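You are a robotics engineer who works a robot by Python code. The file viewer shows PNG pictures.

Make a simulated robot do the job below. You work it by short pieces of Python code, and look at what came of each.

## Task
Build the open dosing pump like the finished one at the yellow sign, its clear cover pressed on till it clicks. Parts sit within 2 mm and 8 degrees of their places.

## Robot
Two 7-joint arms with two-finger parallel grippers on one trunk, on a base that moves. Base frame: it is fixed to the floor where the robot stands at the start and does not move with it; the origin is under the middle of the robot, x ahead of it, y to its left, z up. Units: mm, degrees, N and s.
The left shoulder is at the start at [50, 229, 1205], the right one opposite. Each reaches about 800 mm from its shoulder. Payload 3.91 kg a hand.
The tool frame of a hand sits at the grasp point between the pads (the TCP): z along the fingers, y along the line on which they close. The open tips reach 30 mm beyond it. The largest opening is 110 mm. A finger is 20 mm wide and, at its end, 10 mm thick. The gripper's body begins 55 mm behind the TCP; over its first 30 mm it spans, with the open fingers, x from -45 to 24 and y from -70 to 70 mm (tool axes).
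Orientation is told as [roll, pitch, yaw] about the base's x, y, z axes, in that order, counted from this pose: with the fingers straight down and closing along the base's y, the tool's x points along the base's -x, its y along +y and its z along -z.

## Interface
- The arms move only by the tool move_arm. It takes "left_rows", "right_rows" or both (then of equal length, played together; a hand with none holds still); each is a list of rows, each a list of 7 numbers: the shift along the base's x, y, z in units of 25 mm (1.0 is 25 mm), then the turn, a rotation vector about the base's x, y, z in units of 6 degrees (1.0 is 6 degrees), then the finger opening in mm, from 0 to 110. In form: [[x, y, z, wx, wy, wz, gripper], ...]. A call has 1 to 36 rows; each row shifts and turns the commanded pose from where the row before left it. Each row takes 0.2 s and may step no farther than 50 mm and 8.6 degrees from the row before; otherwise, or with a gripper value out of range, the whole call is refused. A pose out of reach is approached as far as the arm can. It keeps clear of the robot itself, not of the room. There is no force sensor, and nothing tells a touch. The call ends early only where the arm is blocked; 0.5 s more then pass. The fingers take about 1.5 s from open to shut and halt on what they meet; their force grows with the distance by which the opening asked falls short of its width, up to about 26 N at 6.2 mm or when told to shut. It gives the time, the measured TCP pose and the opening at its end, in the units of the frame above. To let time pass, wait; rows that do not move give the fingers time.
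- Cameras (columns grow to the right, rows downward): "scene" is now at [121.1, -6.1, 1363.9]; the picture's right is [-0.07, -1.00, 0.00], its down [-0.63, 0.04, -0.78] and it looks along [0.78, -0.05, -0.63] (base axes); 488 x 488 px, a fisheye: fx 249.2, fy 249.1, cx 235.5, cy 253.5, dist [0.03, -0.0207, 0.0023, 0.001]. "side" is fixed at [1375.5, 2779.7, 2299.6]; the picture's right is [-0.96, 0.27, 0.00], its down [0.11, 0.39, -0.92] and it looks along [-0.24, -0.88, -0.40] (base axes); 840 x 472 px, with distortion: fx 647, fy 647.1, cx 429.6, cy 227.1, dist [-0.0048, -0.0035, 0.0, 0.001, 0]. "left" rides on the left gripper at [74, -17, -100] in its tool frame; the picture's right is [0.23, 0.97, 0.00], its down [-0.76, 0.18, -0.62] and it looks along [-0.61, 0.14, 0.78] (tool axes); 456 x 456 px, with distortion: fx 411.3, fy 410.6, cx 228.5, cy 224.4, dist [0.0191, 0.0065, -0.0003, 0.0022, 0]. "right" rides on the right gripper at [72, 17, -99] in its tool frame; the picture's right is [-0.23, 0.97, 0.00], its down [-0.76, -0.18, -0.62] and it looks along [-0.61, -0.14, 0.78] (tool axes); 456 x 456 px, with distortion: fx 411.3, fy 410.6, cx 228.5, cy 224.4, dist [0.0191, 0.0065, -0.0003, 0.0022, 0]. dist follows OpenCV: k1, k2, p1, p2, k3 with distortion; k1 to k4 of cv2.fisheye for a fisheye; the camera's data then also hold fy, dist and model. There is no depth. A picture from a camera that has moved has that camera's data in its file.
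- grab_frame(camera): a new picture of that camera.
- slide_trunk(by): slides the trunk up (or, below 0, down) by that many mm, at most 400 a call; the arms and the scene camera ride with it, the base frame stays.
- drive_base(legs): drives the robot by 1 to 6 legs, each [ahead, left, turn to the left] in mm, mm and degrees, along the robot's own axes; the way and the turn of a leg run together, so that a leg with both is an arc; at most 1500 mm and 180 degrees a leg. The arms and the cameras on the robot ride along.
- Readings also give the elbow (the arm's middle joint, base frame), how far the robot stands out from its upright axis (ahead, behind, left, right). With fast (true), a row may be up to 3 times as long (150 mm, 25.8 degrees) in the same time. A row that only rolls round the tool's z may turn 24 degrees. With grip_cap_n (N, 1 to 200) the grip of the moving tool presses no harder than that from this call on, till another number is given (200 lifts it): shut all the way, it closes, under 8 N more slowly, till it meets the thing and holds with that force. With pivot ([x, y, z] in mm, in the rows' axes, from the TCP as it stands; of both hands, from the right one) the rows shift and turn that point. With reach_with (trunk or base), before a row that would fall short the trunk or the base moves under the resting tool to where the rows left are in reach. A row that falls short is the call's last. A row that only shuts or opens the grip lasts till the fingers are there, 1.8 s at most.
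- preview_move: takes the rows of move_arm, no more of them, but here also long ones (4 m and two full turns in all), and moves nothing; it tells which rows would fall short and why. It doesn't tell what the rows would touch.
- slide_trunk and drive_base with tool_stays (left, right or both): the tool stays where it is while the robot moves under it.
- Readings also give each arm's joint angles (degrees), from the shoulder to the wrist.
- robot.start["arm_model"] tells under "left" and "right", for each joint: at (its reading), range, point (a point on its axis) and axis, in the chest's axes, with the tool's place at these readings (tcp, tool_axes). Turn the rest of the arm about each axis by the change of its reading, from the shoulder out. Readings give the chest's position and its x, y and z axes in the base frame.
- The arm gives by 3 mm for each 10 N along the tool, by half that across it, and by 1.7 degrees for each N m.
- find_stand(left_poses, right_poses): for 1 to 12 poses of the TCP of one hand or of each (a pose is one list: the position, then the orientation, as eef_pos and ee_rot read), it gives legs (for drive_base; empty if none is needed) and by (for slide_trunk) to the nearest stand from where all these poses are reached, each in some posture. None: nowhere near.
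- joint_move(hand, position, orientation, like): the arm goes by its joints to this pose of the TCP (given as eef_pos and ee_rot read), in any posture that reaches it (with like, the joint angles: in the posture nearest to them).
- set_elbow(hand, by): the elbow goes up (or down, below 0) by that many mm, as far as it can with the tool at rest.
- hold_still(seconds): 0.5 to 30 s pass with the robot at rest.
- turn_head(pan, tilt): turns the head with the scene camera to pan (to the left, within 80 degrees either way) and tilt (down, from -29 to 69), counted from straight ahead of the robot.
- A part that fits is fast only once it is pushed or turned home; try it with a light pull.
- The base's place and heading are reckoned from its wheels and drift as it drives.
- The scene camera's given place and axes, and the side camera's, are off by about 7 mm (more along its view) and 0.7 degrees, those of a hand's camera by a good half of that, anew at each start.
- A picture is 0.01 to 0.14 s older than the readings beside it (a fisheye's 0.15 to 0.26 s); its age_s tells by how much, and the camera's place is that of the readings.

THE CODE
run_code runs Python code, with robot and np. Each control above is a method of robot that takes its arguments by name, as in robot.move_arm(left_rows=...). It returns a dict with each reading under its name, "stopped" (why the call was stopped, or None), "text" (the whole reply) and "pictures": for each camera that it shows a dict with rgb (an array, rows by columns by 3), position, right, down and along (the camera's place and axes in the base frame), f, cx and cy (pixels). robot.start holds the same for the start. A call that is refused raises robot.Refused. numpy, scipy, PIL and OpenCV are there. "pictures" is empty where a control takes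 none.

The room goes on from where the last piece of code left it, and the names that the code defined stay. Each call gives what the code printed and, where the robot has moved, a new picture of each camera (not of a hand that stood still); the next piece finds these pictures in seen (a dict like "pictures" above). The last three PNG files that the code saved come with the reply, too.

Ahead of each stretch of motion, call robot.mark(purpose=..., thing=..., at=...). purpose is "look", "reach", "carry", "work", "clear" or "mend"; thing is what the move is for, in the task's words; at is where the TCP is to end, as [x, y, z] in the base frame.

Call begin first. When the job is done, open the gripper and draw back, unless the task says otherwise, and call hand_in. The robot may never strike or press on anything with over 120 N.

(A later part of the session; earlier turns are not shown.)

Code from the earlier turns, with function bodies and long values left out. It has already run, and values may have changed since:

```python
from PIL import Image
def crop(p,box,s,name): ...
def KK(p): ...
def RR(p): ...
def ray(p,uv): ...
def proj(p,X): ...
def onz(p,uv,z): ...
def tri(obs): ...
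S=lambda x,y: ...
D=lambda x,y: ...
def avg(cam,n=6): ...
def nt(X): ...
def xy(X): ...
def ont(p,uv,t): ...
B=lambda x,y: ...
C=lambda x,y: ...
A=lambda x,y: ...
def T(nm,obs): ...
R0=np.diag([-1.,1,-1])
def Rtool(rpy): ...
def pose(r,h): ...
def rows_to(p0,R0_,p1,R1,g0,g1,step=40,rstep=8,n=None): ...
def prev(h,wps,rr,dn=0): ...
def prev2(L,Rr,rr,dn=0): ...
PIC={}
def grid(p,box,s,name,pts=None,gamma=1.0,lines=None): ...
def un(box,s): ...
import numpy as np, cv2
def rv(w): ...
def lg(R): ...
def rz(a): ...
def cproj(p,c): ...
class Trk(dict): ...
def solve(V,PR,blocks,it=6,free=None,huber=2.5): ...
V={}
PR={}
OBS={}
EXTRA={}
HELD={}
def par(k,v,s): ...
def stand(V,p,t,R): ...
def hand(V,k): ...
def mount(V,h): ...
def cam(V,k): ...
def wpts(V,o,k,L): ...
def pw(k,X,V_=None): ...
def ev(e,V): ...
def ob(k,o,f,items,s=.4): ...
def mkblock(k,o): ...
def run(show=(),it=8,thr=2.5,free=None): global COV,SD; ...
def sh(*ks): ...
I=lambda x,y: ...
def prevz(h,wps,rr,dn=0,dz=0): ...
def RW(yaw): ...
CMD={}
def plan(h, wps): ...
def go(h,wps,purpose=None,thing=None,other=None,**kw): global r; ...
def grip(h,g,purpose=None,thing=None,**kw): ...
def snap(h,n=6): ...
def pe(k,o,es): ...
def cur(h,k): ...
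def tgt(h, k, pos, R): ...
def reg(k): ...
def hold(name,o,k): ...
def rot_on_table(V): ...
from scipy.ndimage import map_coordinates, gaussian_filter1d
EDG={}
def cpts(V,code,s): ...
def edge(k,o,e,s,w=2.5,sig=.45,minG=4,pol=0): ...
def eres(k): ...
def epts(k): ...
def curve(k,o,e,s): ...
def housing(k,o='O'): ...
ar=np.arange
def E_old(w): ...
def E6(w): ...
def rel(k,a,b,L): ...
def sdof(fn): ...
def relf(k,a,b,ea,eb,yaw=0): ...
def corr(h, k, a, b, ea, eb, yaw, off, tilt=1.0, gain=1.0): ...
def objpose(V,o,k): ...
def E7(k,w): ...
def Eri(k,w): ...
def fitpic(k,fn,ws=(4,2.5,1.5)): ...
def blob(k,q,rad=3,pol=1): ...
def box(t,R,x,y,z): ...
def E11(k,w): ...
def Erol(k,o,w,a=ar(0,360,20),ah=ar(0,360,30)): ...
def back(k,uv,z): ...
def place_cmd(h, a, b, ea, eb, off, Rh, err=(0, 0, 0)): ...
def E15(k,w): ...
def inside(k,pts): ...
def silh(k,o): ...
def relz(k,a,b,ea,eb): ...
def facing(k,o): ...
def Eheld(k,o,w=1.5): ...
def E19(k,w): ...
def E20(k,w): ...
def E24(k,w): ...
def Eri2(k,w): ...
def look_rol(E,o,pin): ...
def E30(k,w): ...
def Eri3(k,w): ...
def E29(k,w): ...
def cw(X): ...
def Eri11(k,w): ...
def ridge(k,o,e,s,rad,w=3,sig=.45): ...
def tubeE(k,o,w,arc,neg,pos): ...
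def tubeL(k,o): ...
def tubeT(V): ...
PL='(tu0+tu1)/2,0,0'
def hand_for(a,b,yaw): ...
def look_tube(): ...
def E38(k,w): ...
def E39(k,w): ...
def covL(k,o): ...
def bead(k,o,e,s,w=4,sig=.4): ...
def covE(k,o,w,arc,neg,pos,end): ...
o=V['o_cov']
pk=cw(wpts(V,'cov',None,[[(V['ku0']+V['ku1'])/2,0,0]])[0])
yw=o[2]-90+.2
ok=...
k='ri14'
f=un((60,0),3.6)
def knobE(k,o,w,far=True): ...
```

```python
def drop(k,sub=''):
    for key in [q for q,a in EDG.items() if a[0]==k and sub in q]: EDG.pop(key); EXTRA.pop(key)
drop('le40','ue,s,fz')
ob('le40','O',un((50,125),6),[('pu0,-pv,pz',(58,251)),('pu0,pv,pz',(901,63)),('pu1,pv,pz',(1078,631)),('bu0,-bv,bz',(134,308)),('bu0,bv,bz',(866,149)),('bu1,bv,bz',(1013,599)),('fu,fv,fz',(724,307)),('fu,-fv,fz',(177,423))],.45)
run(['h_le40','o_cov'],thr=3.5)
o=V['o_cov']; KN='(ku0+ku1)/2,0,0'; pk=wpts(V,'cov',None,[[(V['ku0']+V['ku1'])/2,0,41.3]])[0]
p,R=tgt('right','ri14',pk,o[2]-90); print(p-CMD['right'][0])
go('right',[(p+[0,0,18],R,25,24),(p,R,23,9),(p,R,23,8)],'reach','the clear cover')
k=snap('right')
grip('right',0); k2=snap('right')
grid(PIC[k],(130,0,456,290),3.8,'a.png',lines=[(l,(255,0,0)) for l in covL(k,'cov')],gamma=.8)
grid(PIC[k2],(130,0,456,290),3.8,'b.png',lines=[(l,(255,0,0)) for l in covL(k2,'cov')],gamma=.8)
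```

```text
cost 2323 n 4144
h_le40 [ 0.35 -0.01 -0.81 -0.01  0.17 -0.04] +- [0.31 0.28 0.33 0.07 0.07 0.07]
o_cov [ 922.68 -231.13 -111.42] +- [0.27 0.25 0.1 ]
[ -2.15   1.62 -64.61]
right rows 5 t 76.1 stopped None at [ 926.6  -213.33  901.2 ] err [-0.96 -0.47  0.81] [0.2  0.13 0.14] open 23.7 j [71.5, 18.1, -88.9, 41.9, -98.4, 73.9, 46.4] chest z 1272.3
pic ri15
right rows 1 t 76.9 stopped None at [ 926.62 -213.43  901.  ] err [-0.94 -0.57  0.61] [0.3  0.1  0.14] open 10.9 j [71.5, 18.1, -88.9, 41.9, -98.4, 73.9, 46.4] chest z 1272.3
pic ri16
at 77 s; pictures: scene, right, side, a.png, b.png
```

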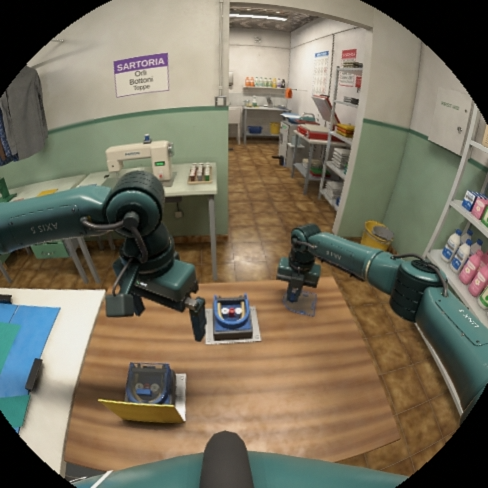

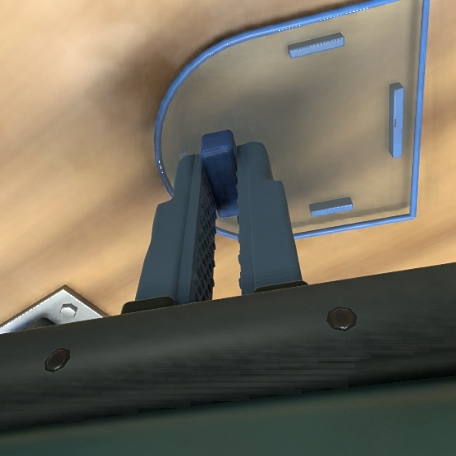

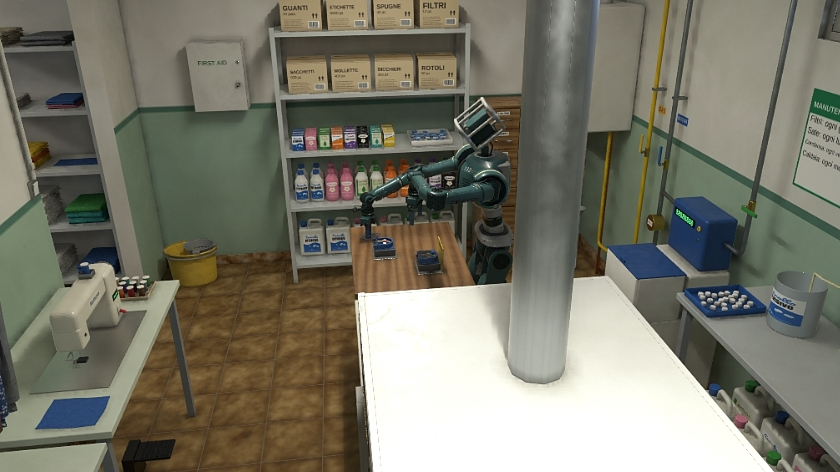

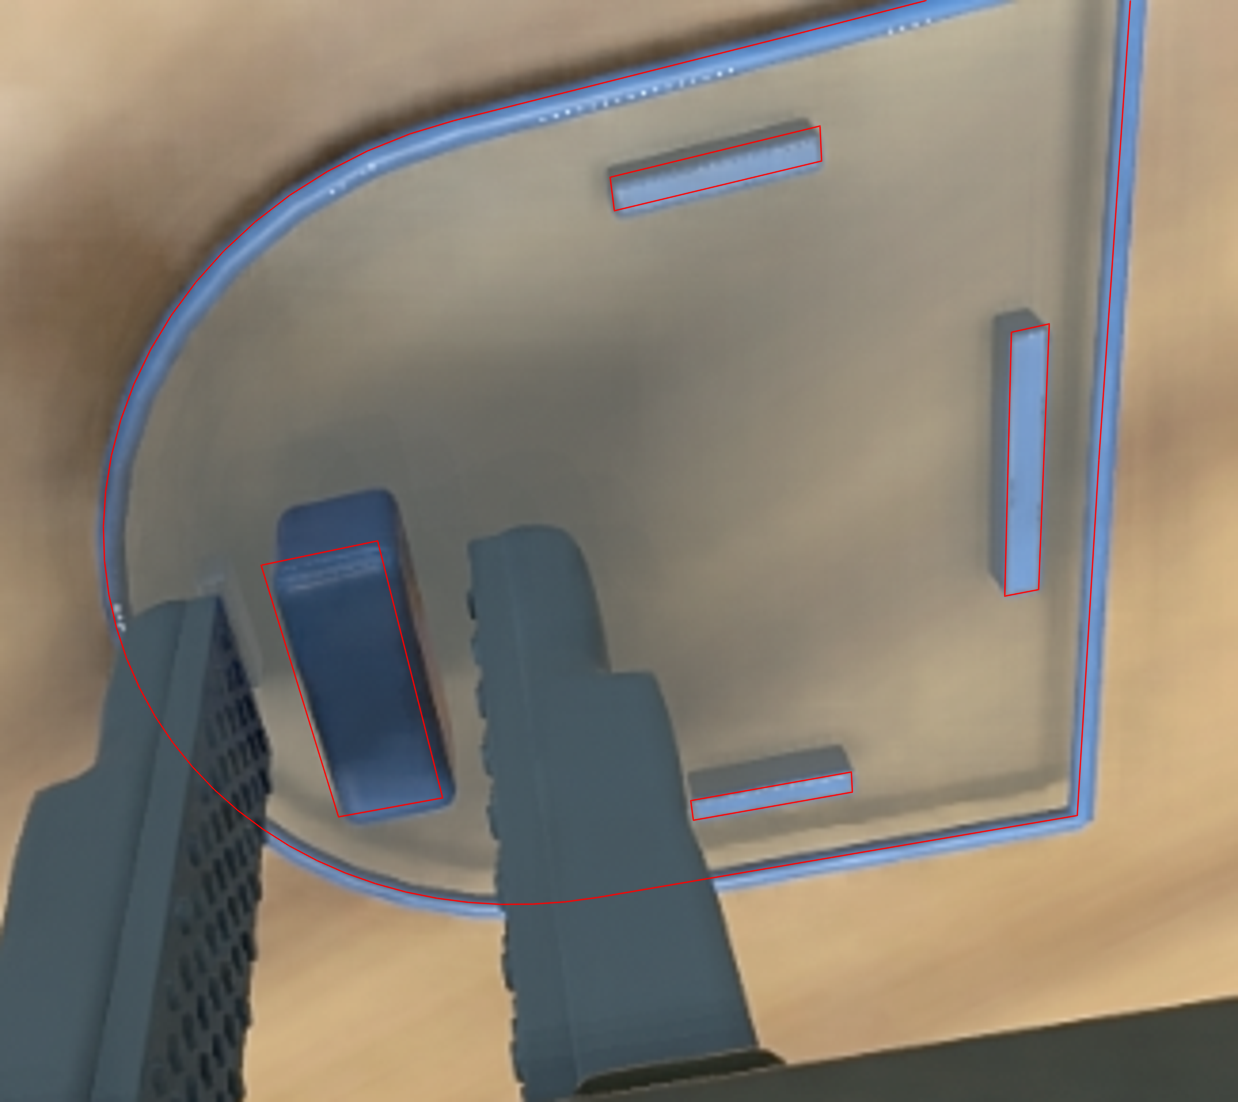

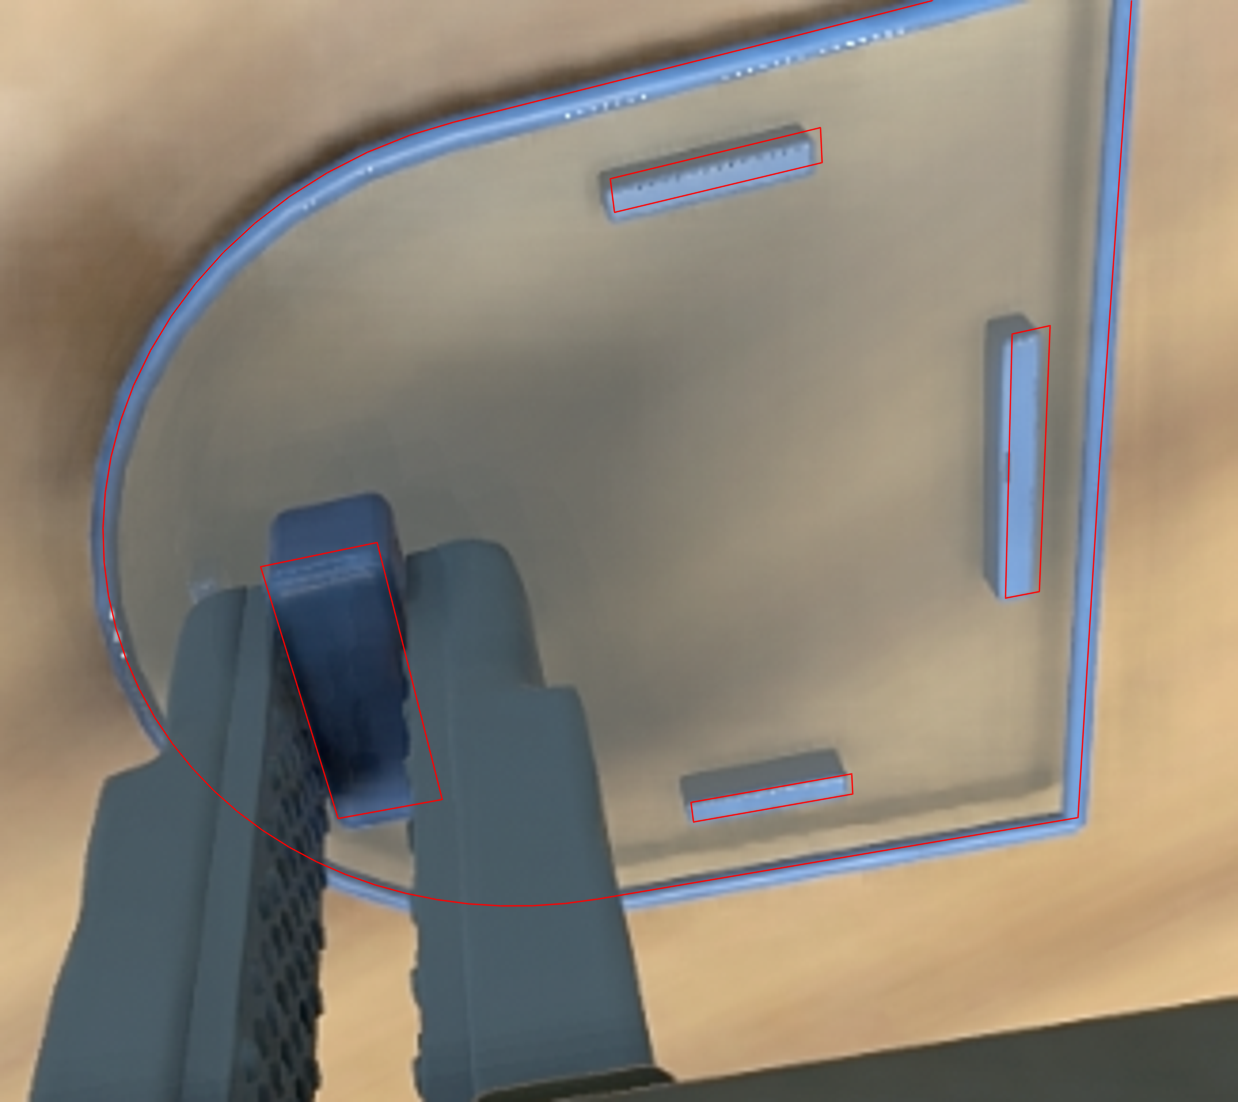

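```python
f=un((130,0),3.8)
for key in [q for q,a in EDG.items() if a[1]=='cov' and ('ku' in q or 'kv' in q)]: EDG.pop(key); EXTRA.pop(key)
ob('ri15','cov',f,[('ta0,tvi,ttz',(616,217)),('ta1,tvi,ttz',(822,168)),('ta0,-tvi,0',(687,773)),('ta1,-tvi,0',(843,743)),('ta1,-tvo,ttz',(853,793)),('te0,tev,0',(994,315)),('te1,tev,0',(1030,307)),('te1,tev,ttz',(1050,331)),('te1,-tev,ttz',(1040,594))],.7)
for w in (4,2.5):
    print(covE('ri15','cov',w,list(ar(94,184,8))+list(ar(234,262,8)),ar(23,50,6),ar(3,36,5),ar(-38,36,8))); run(thr=3.5)
hold('covH','cov','ri15'); PR['o_covH']=(PR['o_covH'][0],np.array([2,2,2,1.5,1.5,2]))
EXTRA['same1516']=lambda V:np.r_[(hand(V,'ri15')[0]-hand(V,'ri16')[0])/.3,lg(hand(V,'ri15')[1]@hand(V,'ri16')[1].T)/.15]
def covT(V):
    t,R=objpose(V,'covH','ri16'); return np.r_[(t[2]-V['zt'])/.3,R[:2,2]/.006]
EXTRA['covT']=covT
for w in (4,2.5):
    print(covE('ri16','covH',w,list(ar(94,204,8))+list(ar(240,256,6)),ar(14,50,6),ar(3,36,5),ar(-38,36,8))); run(thr=3.5)
sh('o_covH','cr','cue','cbz','ttz','tvo','te0','h_ri15','mnt_right'); eres('ri16')
print(lg(R0@rv(V['o_covH'][3:])@HELD['covH']))
Rp=hand_for('covH','O',0); p=cw(place_cmd('right','covH','O','0,0,0','0,0,wz',[0,0,13],Rp,err=(0,-.5,.7))); Rp=rz(-V['st3'][2]-.1)@Rp; print(p,lg(Rp@R0))
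c=CMD['right'][0]; R=CMD['right'][1]
ok=go('right',[(c+[0,0,20],R,0,20),(c+[-4,2,62],-197,0,42),([895,-170,1008],-160,0,30),([842,-58,1010],-98,0,30),(p+[1,-3,12],Rp,0,20),(p,Rp,0,10),(p,Rp,0,10),(p,Rp,0,10)],'carry','the clear cover')
if ok:
    k=snap('right'); k2=snap('left',10)
    grid(PIC[k],(130,0,456,290),3.8,'a.png',lines=[(l,(255,0,0)) for l in covL(k,'covH')]+housing(k),gamma=.8)
```

```text
[14, 5, 5, 10]
cost 2310 n 4193
[13, 5, 6, 10]
cost 2301 n 4193
[13, 6, 6, 10]
cost 2309 n 4237
[13, 6, 6, 10]
cost 2307 n 4237
o_covH [ 1.88 18.01 41.16  0.18 -0.01  0.05] +- [0.17 0.1  0.52 0.21 0.17 0.13]
cr 43.43 +- [0.06]
cue 53.7 +- [0.11]
cbz 7.44 +- [0.2]
ttz 5.98 +- [0.29]
tvo 35.53 +- [0.24]
te0 45.8 +- [0.18]
h_ri15 [ 1.01  0.03 -0.16 -0.    0.1  -0.15] +- [0.22 0.2  0.24 0.09 0.09 0.08]
mnt_right [ 7.66  2.44 -7.08  0.3   0.02 -0.12] +- [0.24 0.24 0.52 0.07 0.07 0.06]
   e_ri16_covH_cr*C,cr*S,cbz_94 13 mean 0.03 sd 0.17
   e_ri16_covH_s,-cr,cbz_14 6 mean -0.01 sd 0.07
   e_ri16_covH_s,cr,cbz_3 6 mean 0.12 sd 0.08
   e_ri16_covH_cue,s,cbz_-38 10 mean 0.00 sd 0.07
[ 0.05  0.23 90.1 ]
[832.37 -33.77 982.14] [ -0.05  -0.23 -88.7 ]
right rows 22 t 81.4 stopped None at [832.8  -34.01 980.8 ] err [ 0.43 -0.24 -1.34] [ 0.08 -0.08  0.1 ] open 10.9 j [79.4, 12.4, -92.8, 73.2, -98.7, 82.2, -29.5] chest z 1272.3
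pic ri17
pic le41
at 81 s; pictures: scene, right, side, a.png
```

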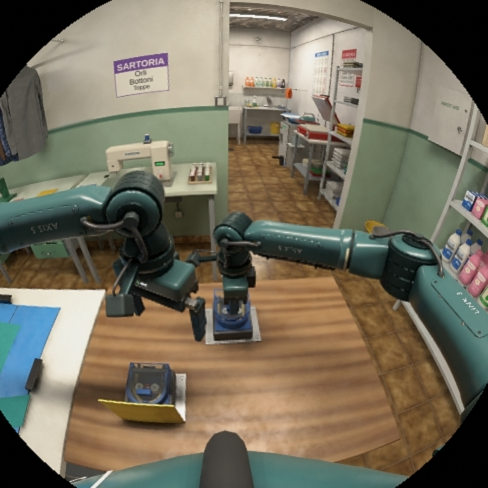

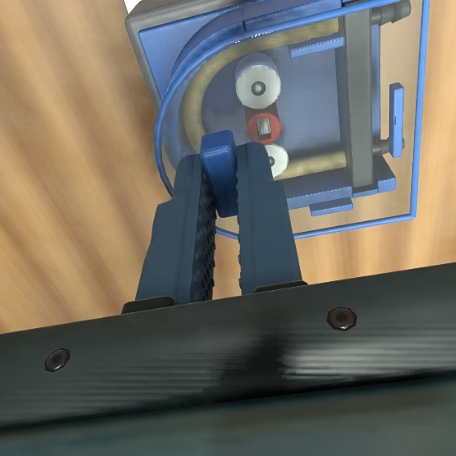

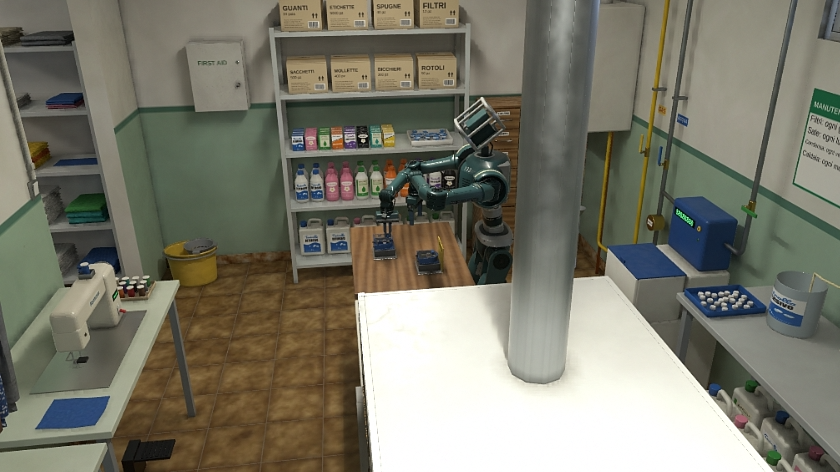

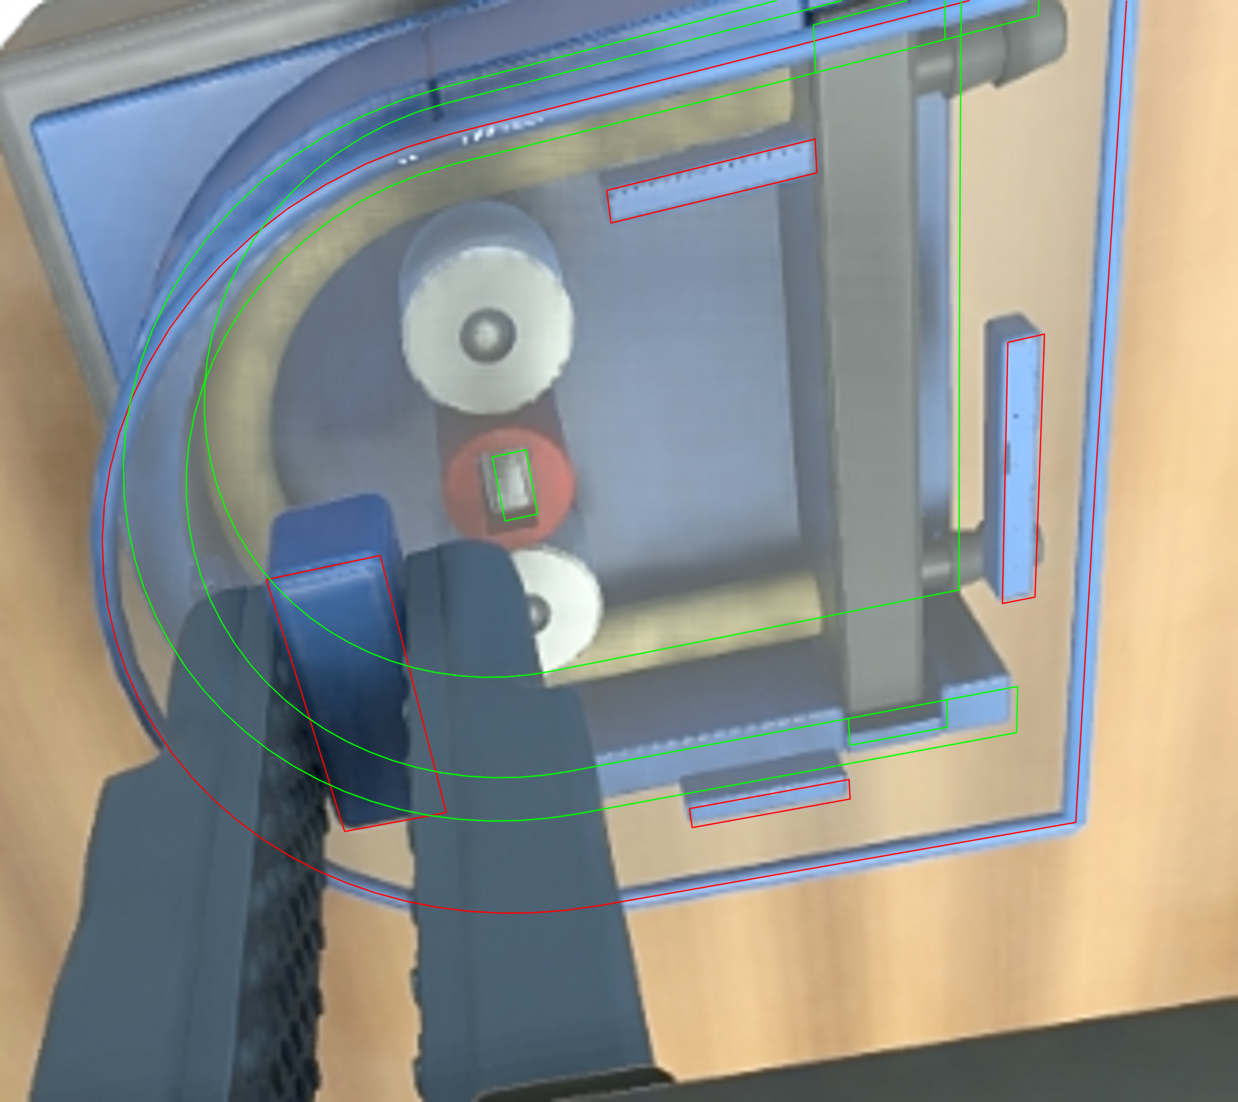

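```python
k='ri17'; f=un((130,0),3.8)
ob(k,'O',f,[('fu,fv,fz',(33,124)),('ue,-Ri,wz',(1009,676)),('ue,-Ro,wz',(1010,722)),('su1,-Ri,wz',(941,687)),('su0,-Ri,wz',(842,707))],.6)
ob(k,'rolB',f,[('0,0,rolz',(488,335))],.5)
run(free=['h_ri17'],thr=99)
def ER(k,w):
    edge(k,'rolB','rr*C,rr*S,rolz',ar(0,360,20),w); edge(k,'rotR','rhub*C,rhub*S,hubz',ar(-130,131,20),w,pol=0); edge(k,'O','fu,s,fz',ar(22,42,4),w); edge(k,'O','Ro*C,Ro*S,fz',ar(116,150,6),w)
    edge(k,'O','ue,s,fz',ar(-14,24,6),w); edge(k,'O','ue,s,wz',[-42,-40,-38],w); edge(k,'O','s,-Ro,wz',ar(36,53,4),w); edge(k,'tubeP','tu1,s,tz',ar(-20,25,8),w)
fitpic(k,ER,(2.5,1.5)); print(covE(k,'covH',2.5,list(ar(178,204,8))+list(ar(240,256,6)),ar(14,50,6),[],ar(-38,30,8)))
V['h_le41']=V['h_le40'].copy()
ob('le41','O',un((50,125),6),[(e,tuple((np.array(a[0])-[50,125]+.5)*6-.5)) for e,a in OBS[('le40','O')].items()],.45)
run(['o_covH','h_ri17'],thr=3.5); eres(k)
print(sdof(relf(k,'covH','O','0,0,0','0,0,wz',0)))
grid(PIC[k],(130,0,456,260),3.8,'a.png',epts(k),gamma=.8)
Image.fromarray(np.hstack([grid(PIC['le41'],(70,160,210,290),4.6,None,gamma=.8),grid(PIC['le41'],(70,160,210,290),4.6,None,lines=[(l,(255,0,0)) for l in covL('le41','covH@ri17')[:2]]+housing('le41')[:4],gamma=.8)])).save('b.png')
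```

```text
cost 7 n 4261
[3, 6, 9]
cost 2387 n 4356
o_covH [ 1.88 18.02 41.17  0.15  0.02  0.06] +- [0.16 0.1  0.51 0.19 0.15 0.11]
h_ri17 [ 0.61 -0.95  0.7  -0.   -0.02 -0.02] +- [0.17 0.22 0.25 0.09 0.09 0.08]
   e_ri17_rolB_rr*C,rr*S,rolz_0 18 mean 0.17 sd 0.23
   e_ri17_rotR_rhub*C,rhub*S,hubz_-130 14 mean -0.02 sd 0.37
   e_ri17_O_fu,s,fz_22 5 mean -0.17 sd 0.59
   e_ri17_O_Ro*C,Ro*S,fz_116 5 mean -0.27 sd 0.15
   e_ri17_O_ue,s,fz_-14 7 mean 0.10 sd 0.30
   e_ri17_O_ue,s,wz_-42 3 mean -0.19 sd 0.00
   e_ri17_O_s,-Ro,wz_36 5 mean -0.06 sd 0.22
   e_ri17_tubeP_tu1,s,tz_-20 4 mean 0.09 sd 0.86
   e_ri17_covH_cr*C,cr*S,cbz_178 3 mean 0.13 sd 0.07
   e_ri17_covH_s,-cr,cbz_14 6 mean 0.09 sd 0.06
   e_ri17_covH_cue,s,cbz_-38 9 mean 0.04 sd 0.05
(array([ 1.08, -0.65, 11.74,  0.1 , -0.14, -0.05]), array([0.08, 0.14, 0.29, 0.16, 0.19, 0.11]))
at 81 s; pictures: a.png, b.png
```

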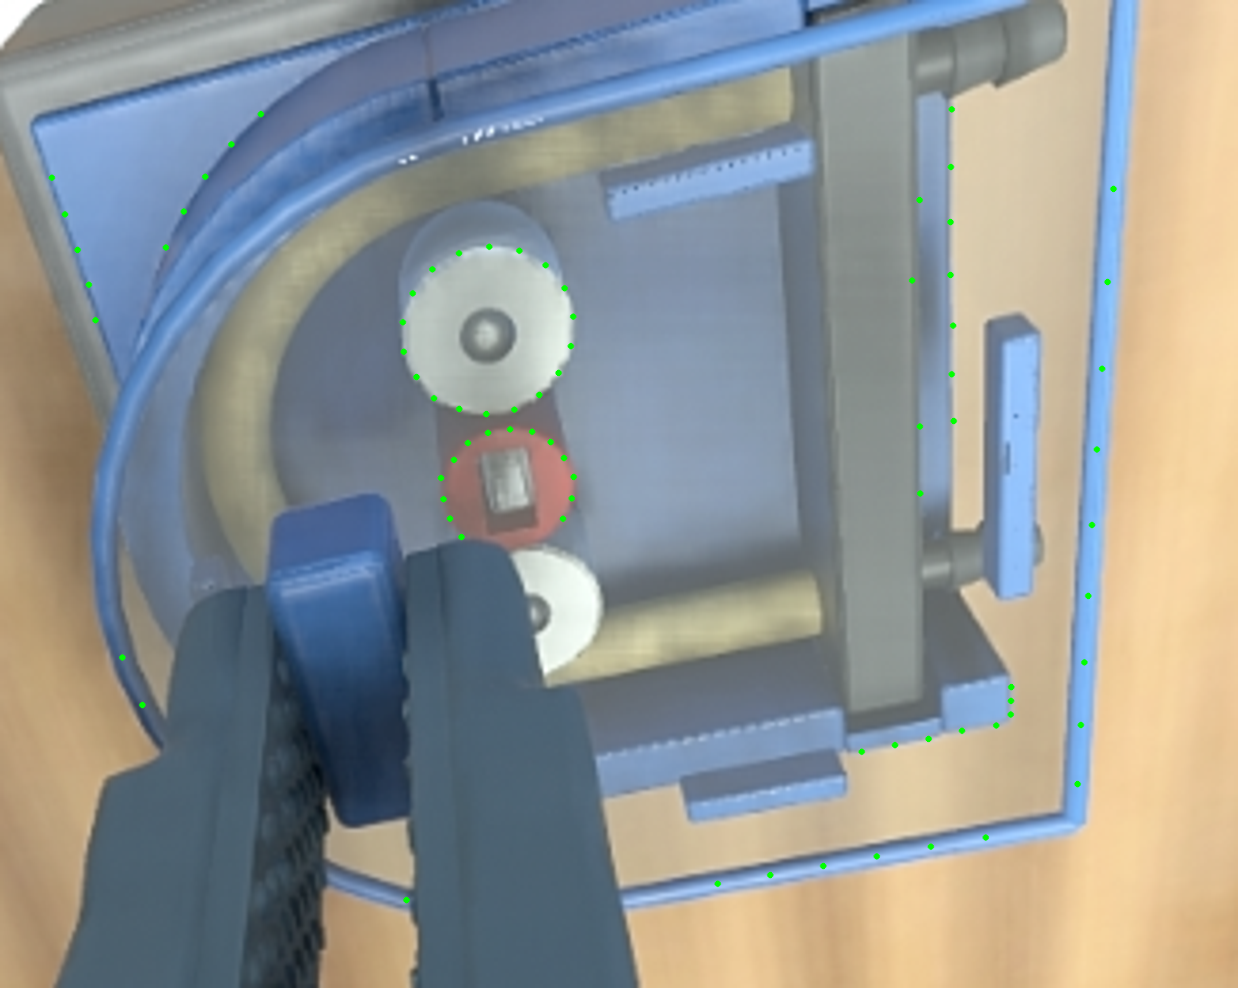

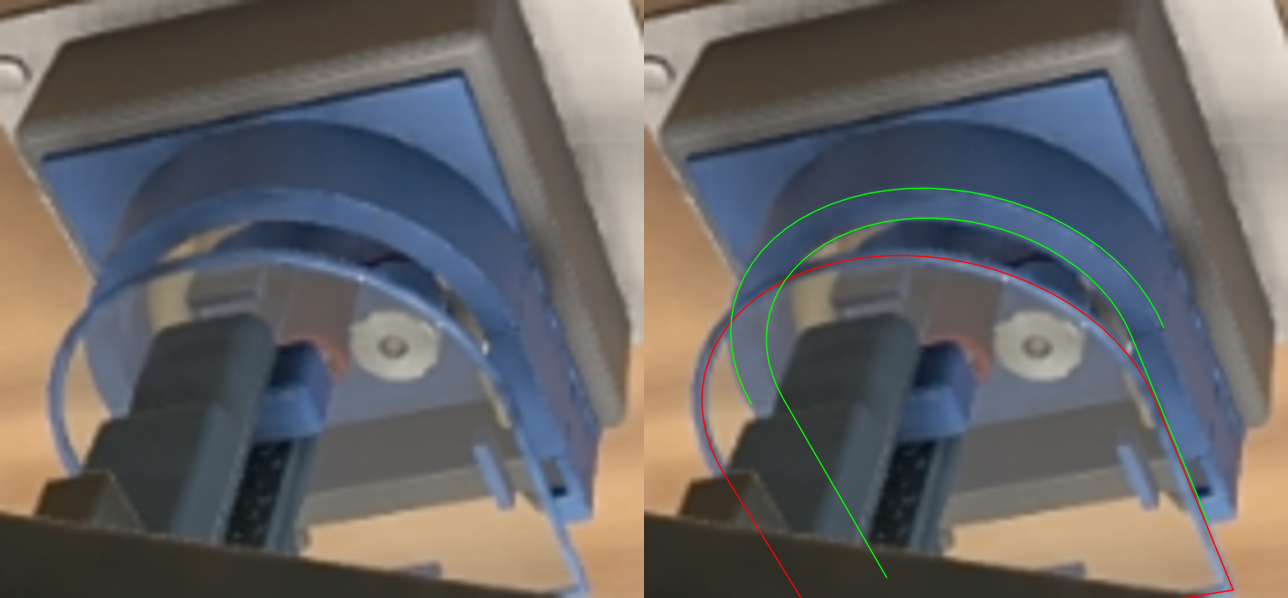

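```python
def EL(k,w):
    edge(k,'O','Ro*C,Ro*S,wz',ar(120,215,8),w); edge(k,'O','Ro*C,Ro*S,fz',list(ar(115,160,8))+list(ar(200,240,8)),w); edge(k,'O','fu,s,fz',list(ar(-41,-22,5))+list(ar(22,42,5)),w,pol=1)
    edge(k,'O','pu0,s,pz',ar(-66,67,12),w); edge(k,'O','s,pv,pz',ar(-50,56,12),w)
def EL(k,w):
    edge(k,'O','Ro*C,Ro*S,wz',ar(120,215,8),w); edge(k,'O','Ro*C,Ro*S,fz',list(ar(115,160,8))+list(ar(200,240,8)),w)
def shift(a,b,box=(55,128,235,200)):
    A_=cv2.cvtColor(PIC[a]['rgb'],cv2.COLOR_RGB2GRAY)[box[1]:box[3],box[0]:box[2]].astype(np.float32); B_=cv2.cvtColor(PIC[b]['rgb'],cv2.COLOR_RGB2GRAY)[box[1]:box[3],box[0]:box[2]].astype(np.float32)
    W_=np.eye(2,3,dtype=np.float32); cv2.findTransformECC(A_,B_,W_,cv2.MOTION_TRANSLATION); return W_[:,2]
print('shift',shift('le40','le41'))
sft=shift('le40','le41')
for e,a in OBS[('le40','O')].items(): OBS[('le41','O')][e]=(a[0]+sft,a[1])
EL('le41',1.5); print(covE('le41','covH@ri17',2,ar(236,280,6),[],ar(44,53,3),ar(30,41,4)))
run(['o_covH','h_ri17'],thr=3.); eres('le41'); eres('ri17')
print(sdof(relf('ri17','covH','O','0,0,0','0,0,wz',0)))
grid(PIC['le41'],(70,160,210,295),8,'b.png',epts('le41'),lines=[(l,(255,0,0)) for l in covL('le41','covH@ri17')],gamma=.8)
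```

```text
shift [-0.68 -0.08]
[6, 3, 1]
cost 2400 n 4389
 res ('le1', 'O') fu,fv,fz [-0.26  1.32]
o_covH [ 1.92 18.02 41.14  0.1   0.07  0.06] +- [0.16 0.1  0.51 0.18 0.15 0.11]
h_ri17 [ 0.62 -0.98  0.76  0.02 -0.02 -0.03] +- [0.17 0.22 0.25 0.09 0.09 0.08]
   e_le41_O_Ro*C,Ro*S,wz_120 12 mean -0.10 sd 0.24
   e_le41_O_Ro*C,Ro*S,fz_115 11 mean 0.24 sd 0.16
   e_le41_covH@ri17_cr*C,cr*S,cbz_236 6 mean 0.08 sd 0.04
   e_le41_covH@ri17_s,cr,cbz_44 3 mean -0.18 sd 0.03
   e_le41_covH@ri17_cue,s,cbz_30 1 mean -0.36 sd 0.00
   e_ri17_rolB_rr*C,rr*S,rolz_0 18 mean 0.17 sd 0.23
   e_ri17_rotR_rhub*C,rhub*S,hubz_-130 14 mean -0.02 sd 0.38
   e_ri17_O_fu,s,fz_22 5 mean -0.18 sd 0.60
   e_ri17_O_Ro*C,Ro*S,fz_116 5 mean -0.30 sd 0.15
   e_ri17_O_ue,s,fz_-14 7 mean 0.08 sd 0.30
   e_ri17_O_ue,s,wz_-42 3 mean -0.18 sd 0.00
   e_ri17_O_s,-Ro,wz_36 5 mean -0.09 sd 0.21
   e_ri17_tubeP_tu1,s,tz_-20 4 mean 0.07 sd 0.86
   e_ri17_covH_cr*C,cr*S,cbz_178 3 mean 0.12 sd 0.07
   e_ri17_covH_s,-cr,cbz_14 6 mean 0.09 sd 0.06
   e_ri17_covH_cue,s,cbz_-38 9 mean 0.06 sd 0.05
(array([ 1.09, -0.59, 11.83,  0.18, -0.18, -0.06]), array([0.08, 0.12, 0.28, 0.15, 0.19, 0.11]))
at 81 s; pictures: b.png
```

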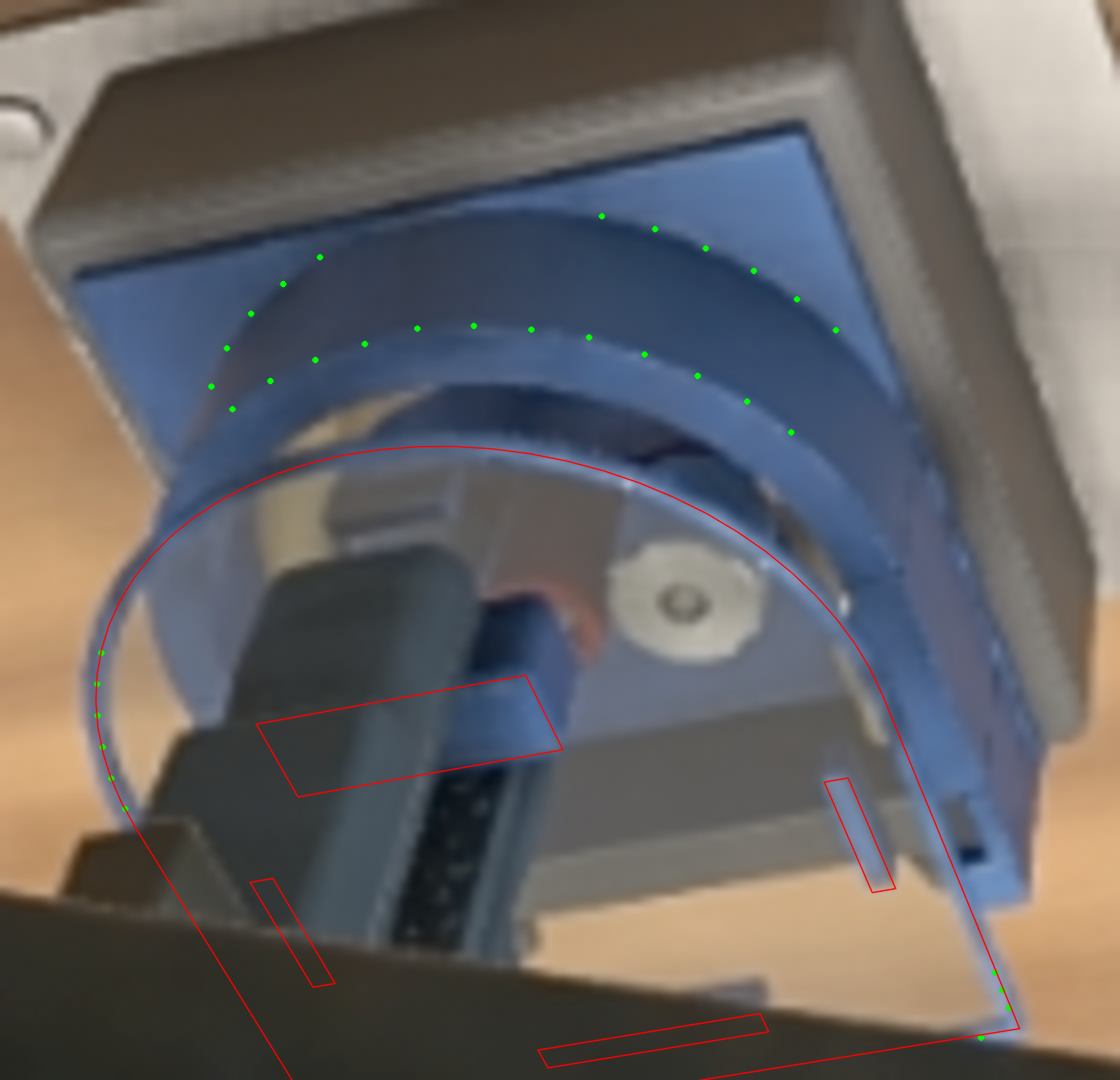

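```python
p,R=corr('right','ri17','covH','O','0,0,0','0,0,wz',0,[0,0,3],tilt=.7)
c=CMD['right'][0]
go('right',[(np.r_[p[:2],c[2]-3],R,0,4),(p,R,0,3.5),(p,R,0,4),(p,R,0,4)],'carry','the clear cover')
def ER2(k,w):
    edge(k,'rolB','rr*C,rr*S,rolz',ar(0,360,20),w); edge(k,'rotR','rhub*C,rhub*S,hubz',ar(-130,111,20),w); edge(k,'O','fu,s,fz',ar(26,42,4),w,pol=0); edge(k,'O','Ro*C,Ro*S,fz',ar(110,140,6),w)
    edge(k,'O','ue,s,fz',ar(12,24,4),w); edge(k,'O','ue,s,wz',[-42,-40,-38],w); edge(k,'O','s,-Ro,wz',ar(36,53,4),w); edge(k,'O','s,-Ri,wz',ar(47,53,2),w)
def look_cov(E=ER2,ws=(5,3,1.5),obj='covH'):
    k=snap('right'); fitpic(k,E,ws)
    print('rel',relf(k,obj,'O','0,0,ttz','0,0,wz',0)(V),'h',V['h_'+k],'res',np.sqrt(np.mean(np.concatenate([EXTRA[q](V)*a[6] for q,a in EDG.items() if a[0]==k])**2)))
    grid(PIC[k],(120,0,456,270),3.7,'a.png',epts(k),lines=[(l,(255,0,0)) for l in covL(k,obj)],gamma=.8)
    return k
k=look_cov()
```

```text
shift [-1.01  0.63 -8.79] turn [-0.13  0.12  0.06]
right rows 5 t 82.5 stopped None at [830.63 -33.01 972.6 ] err [-0.72  0.12 -0.76] [ 0.2  -0.11  0.04] open 10.9 j [78.6, 12.2, -93.2, 73.0, -99.3, 81.4, -29.3] chest z 1272.3
pic ri18
rel [-0.92  0.89  8.94  0.11 -0.08 -0.1 ] h [ 0.82 -0.47  0.11 -0.05 -0.02 -0.06] res 0.28933155831019336
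at 83 s; pictures: scene, right, side, a.png
```

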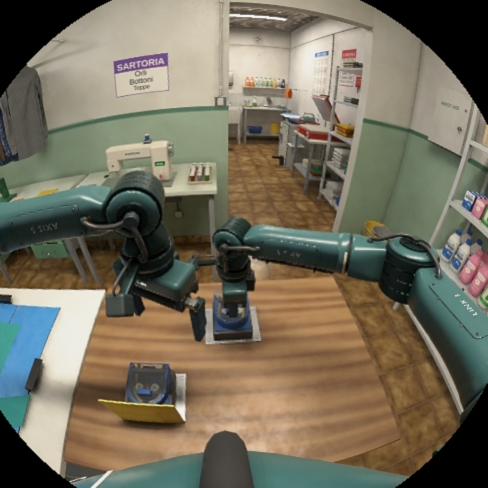

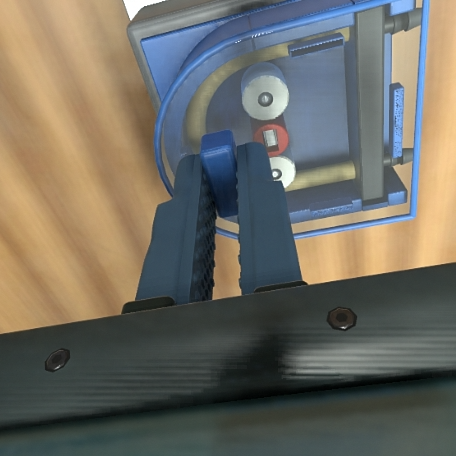

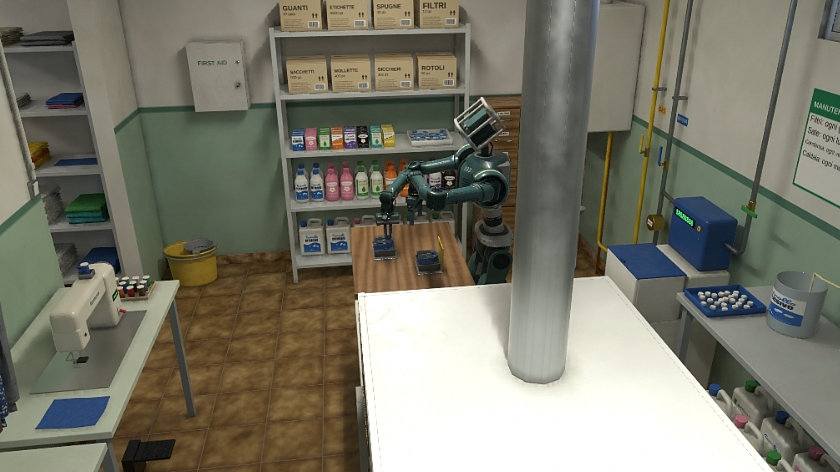

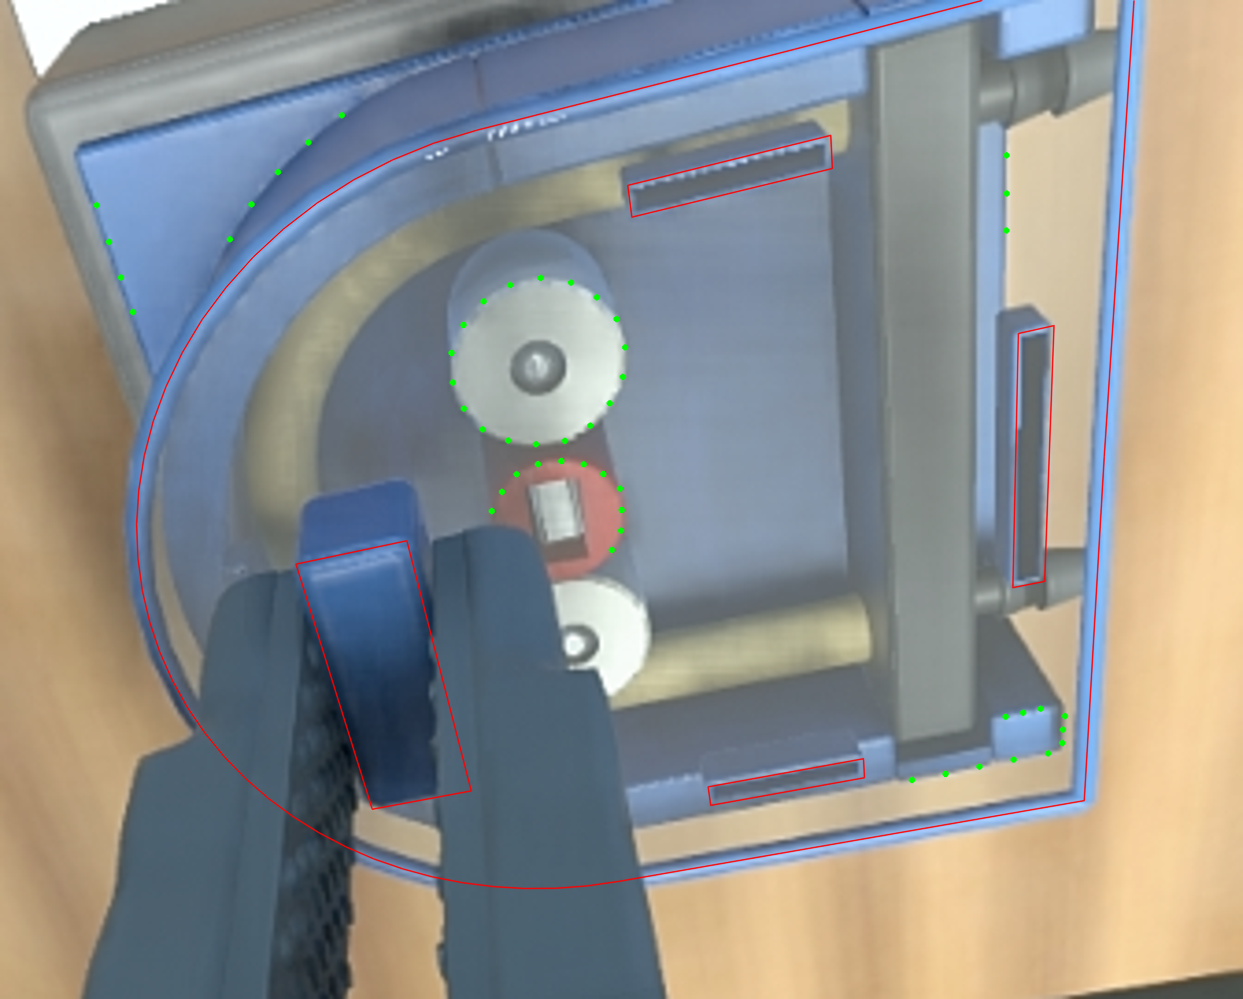

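```python
c,R=CMD['right'][0],CMD['right'][1]; p=c+[.8,-.7,-1.2]
go('right',[(p,R,0,4),(p,R,0,4),(p,R,0,4)],'carry','the clear cover')
k=look_cov()
```

```text
right rows 3 t 83.2 stopped None at [832.2  -33.39 971.7 ] err [ 0.05  0.45 -0.46] [ 0.21 -0.21 -0.06] open 10.9 j [78.5, 12.2, -93.3, 72.8, -99.3, 81.3, -29.5] chest z 1272.3
pic ri19
rel [ 0.13 -0.27  7.97  0.13 -0.08 -0.16] h [ 0.33 -1.22  0.04 -0.03  0.08 -0.02] res 0.3655160068821403
at 83 s; pictures: scene, side, a.png
```

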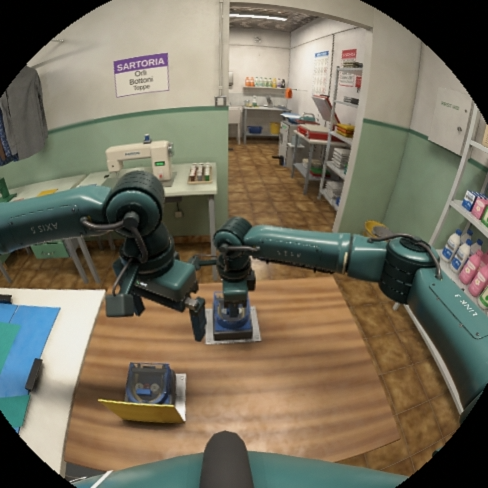

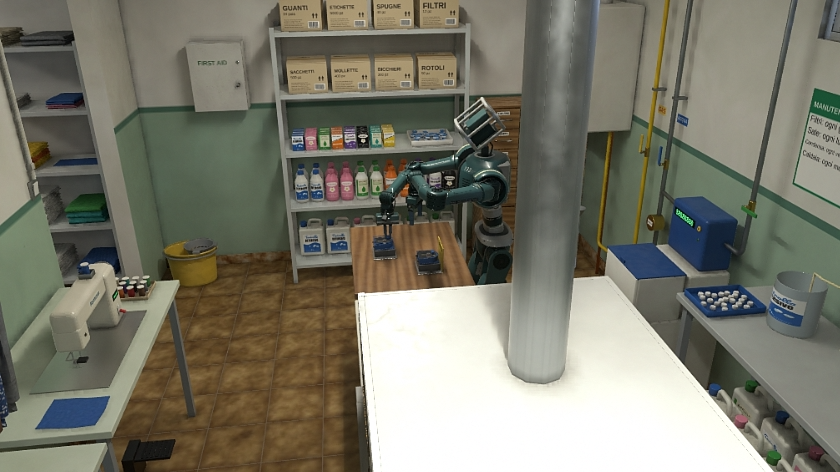

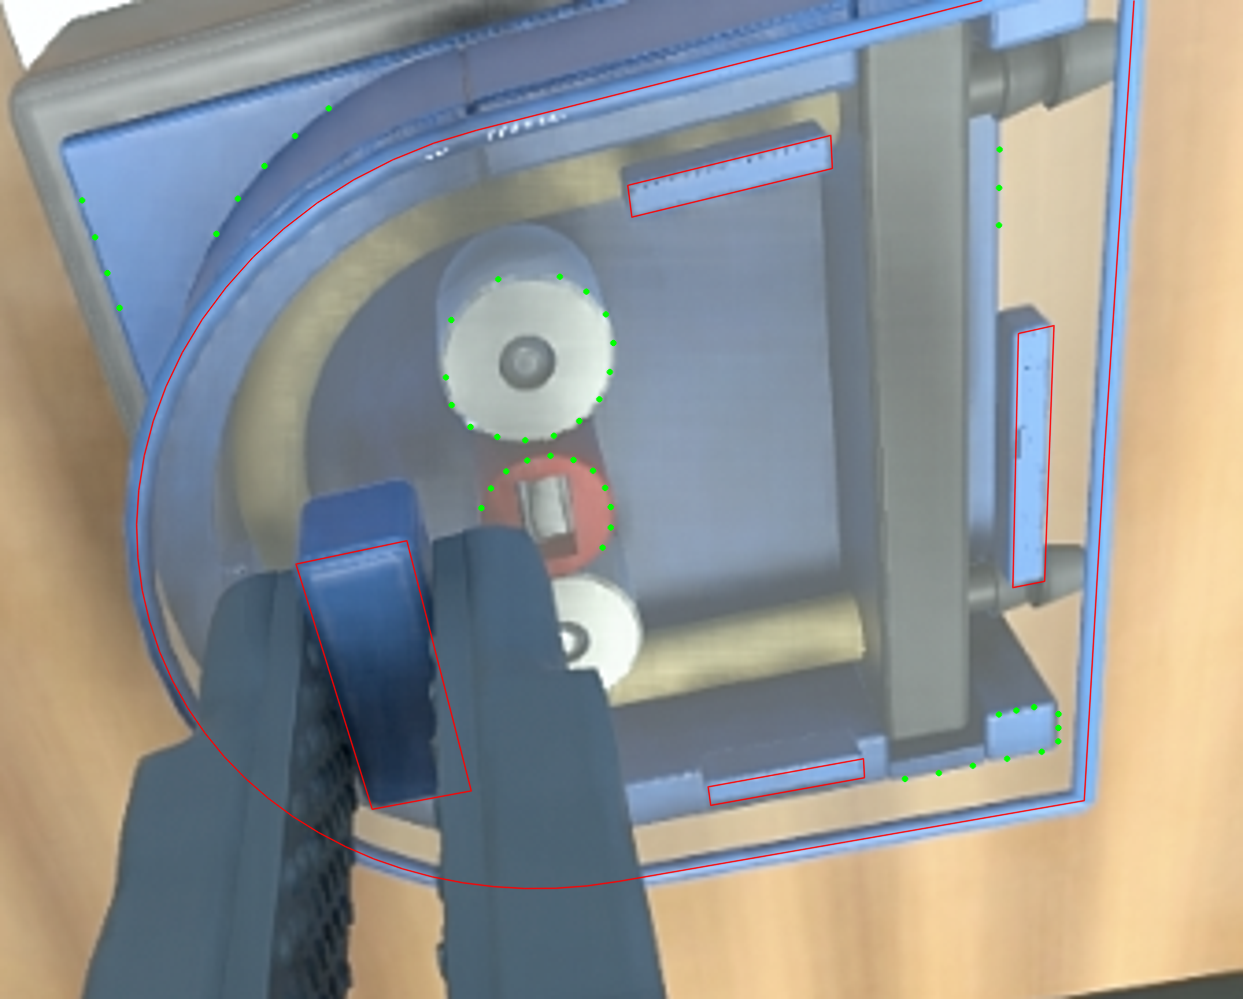

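```python
c,R=CMD['right'][0],CMD['right'][1]; p=c+[0,.1,-8.5]
go('right',[(p,R,0,2.2),(p,R,0,4),(p,R,0,4)],'carry','the clear cover')
def ER3(k,w):
    edge(k,'rolB','rr*C,rr*S,rolz',ar(0,360,20),w); edge(k,'rotR','rhub*C,rhub*S,hubz',ar(-130,71,20),w); edge(k,'O','fu,s,fz',ar(26,42,4),w); edge(k,'O','Ro*C,Ro*S,fz',ar(110,136,6),w)
    edge(k,'O','ue,s,fz',ar(14,26,4),w); edge(k,'O','s,-Ri,wz',ar(47,52,2),w); edge(k,'rolA','rr*C,rr*S,rolz',ar(-20,70,15),w); edge(k,'O','s,Ri,wz',ar(3,10,3),w)
k=look_cov(ER3)
```

```text
right rows 6 t 84.5 stopped None at [833.1  -34.67 964.3 ] err [ 0.94 -0.93  0.64] [ 0.21 -0.21 -0.06] open 10.9 j [77.9, 11.9, -93.6, 72.0, -99.7, 80.7, -29.8] chest z 1272.4
pic ri20
rel [ 0.07  0.23  1.43  0.11 -0.19 -0.14] h [-0.7   0.57  0.87 -0.05 -0.03 -0.01] res 0.35392393440939396
at 85 s; pictures: scene, right, side, a.png
```

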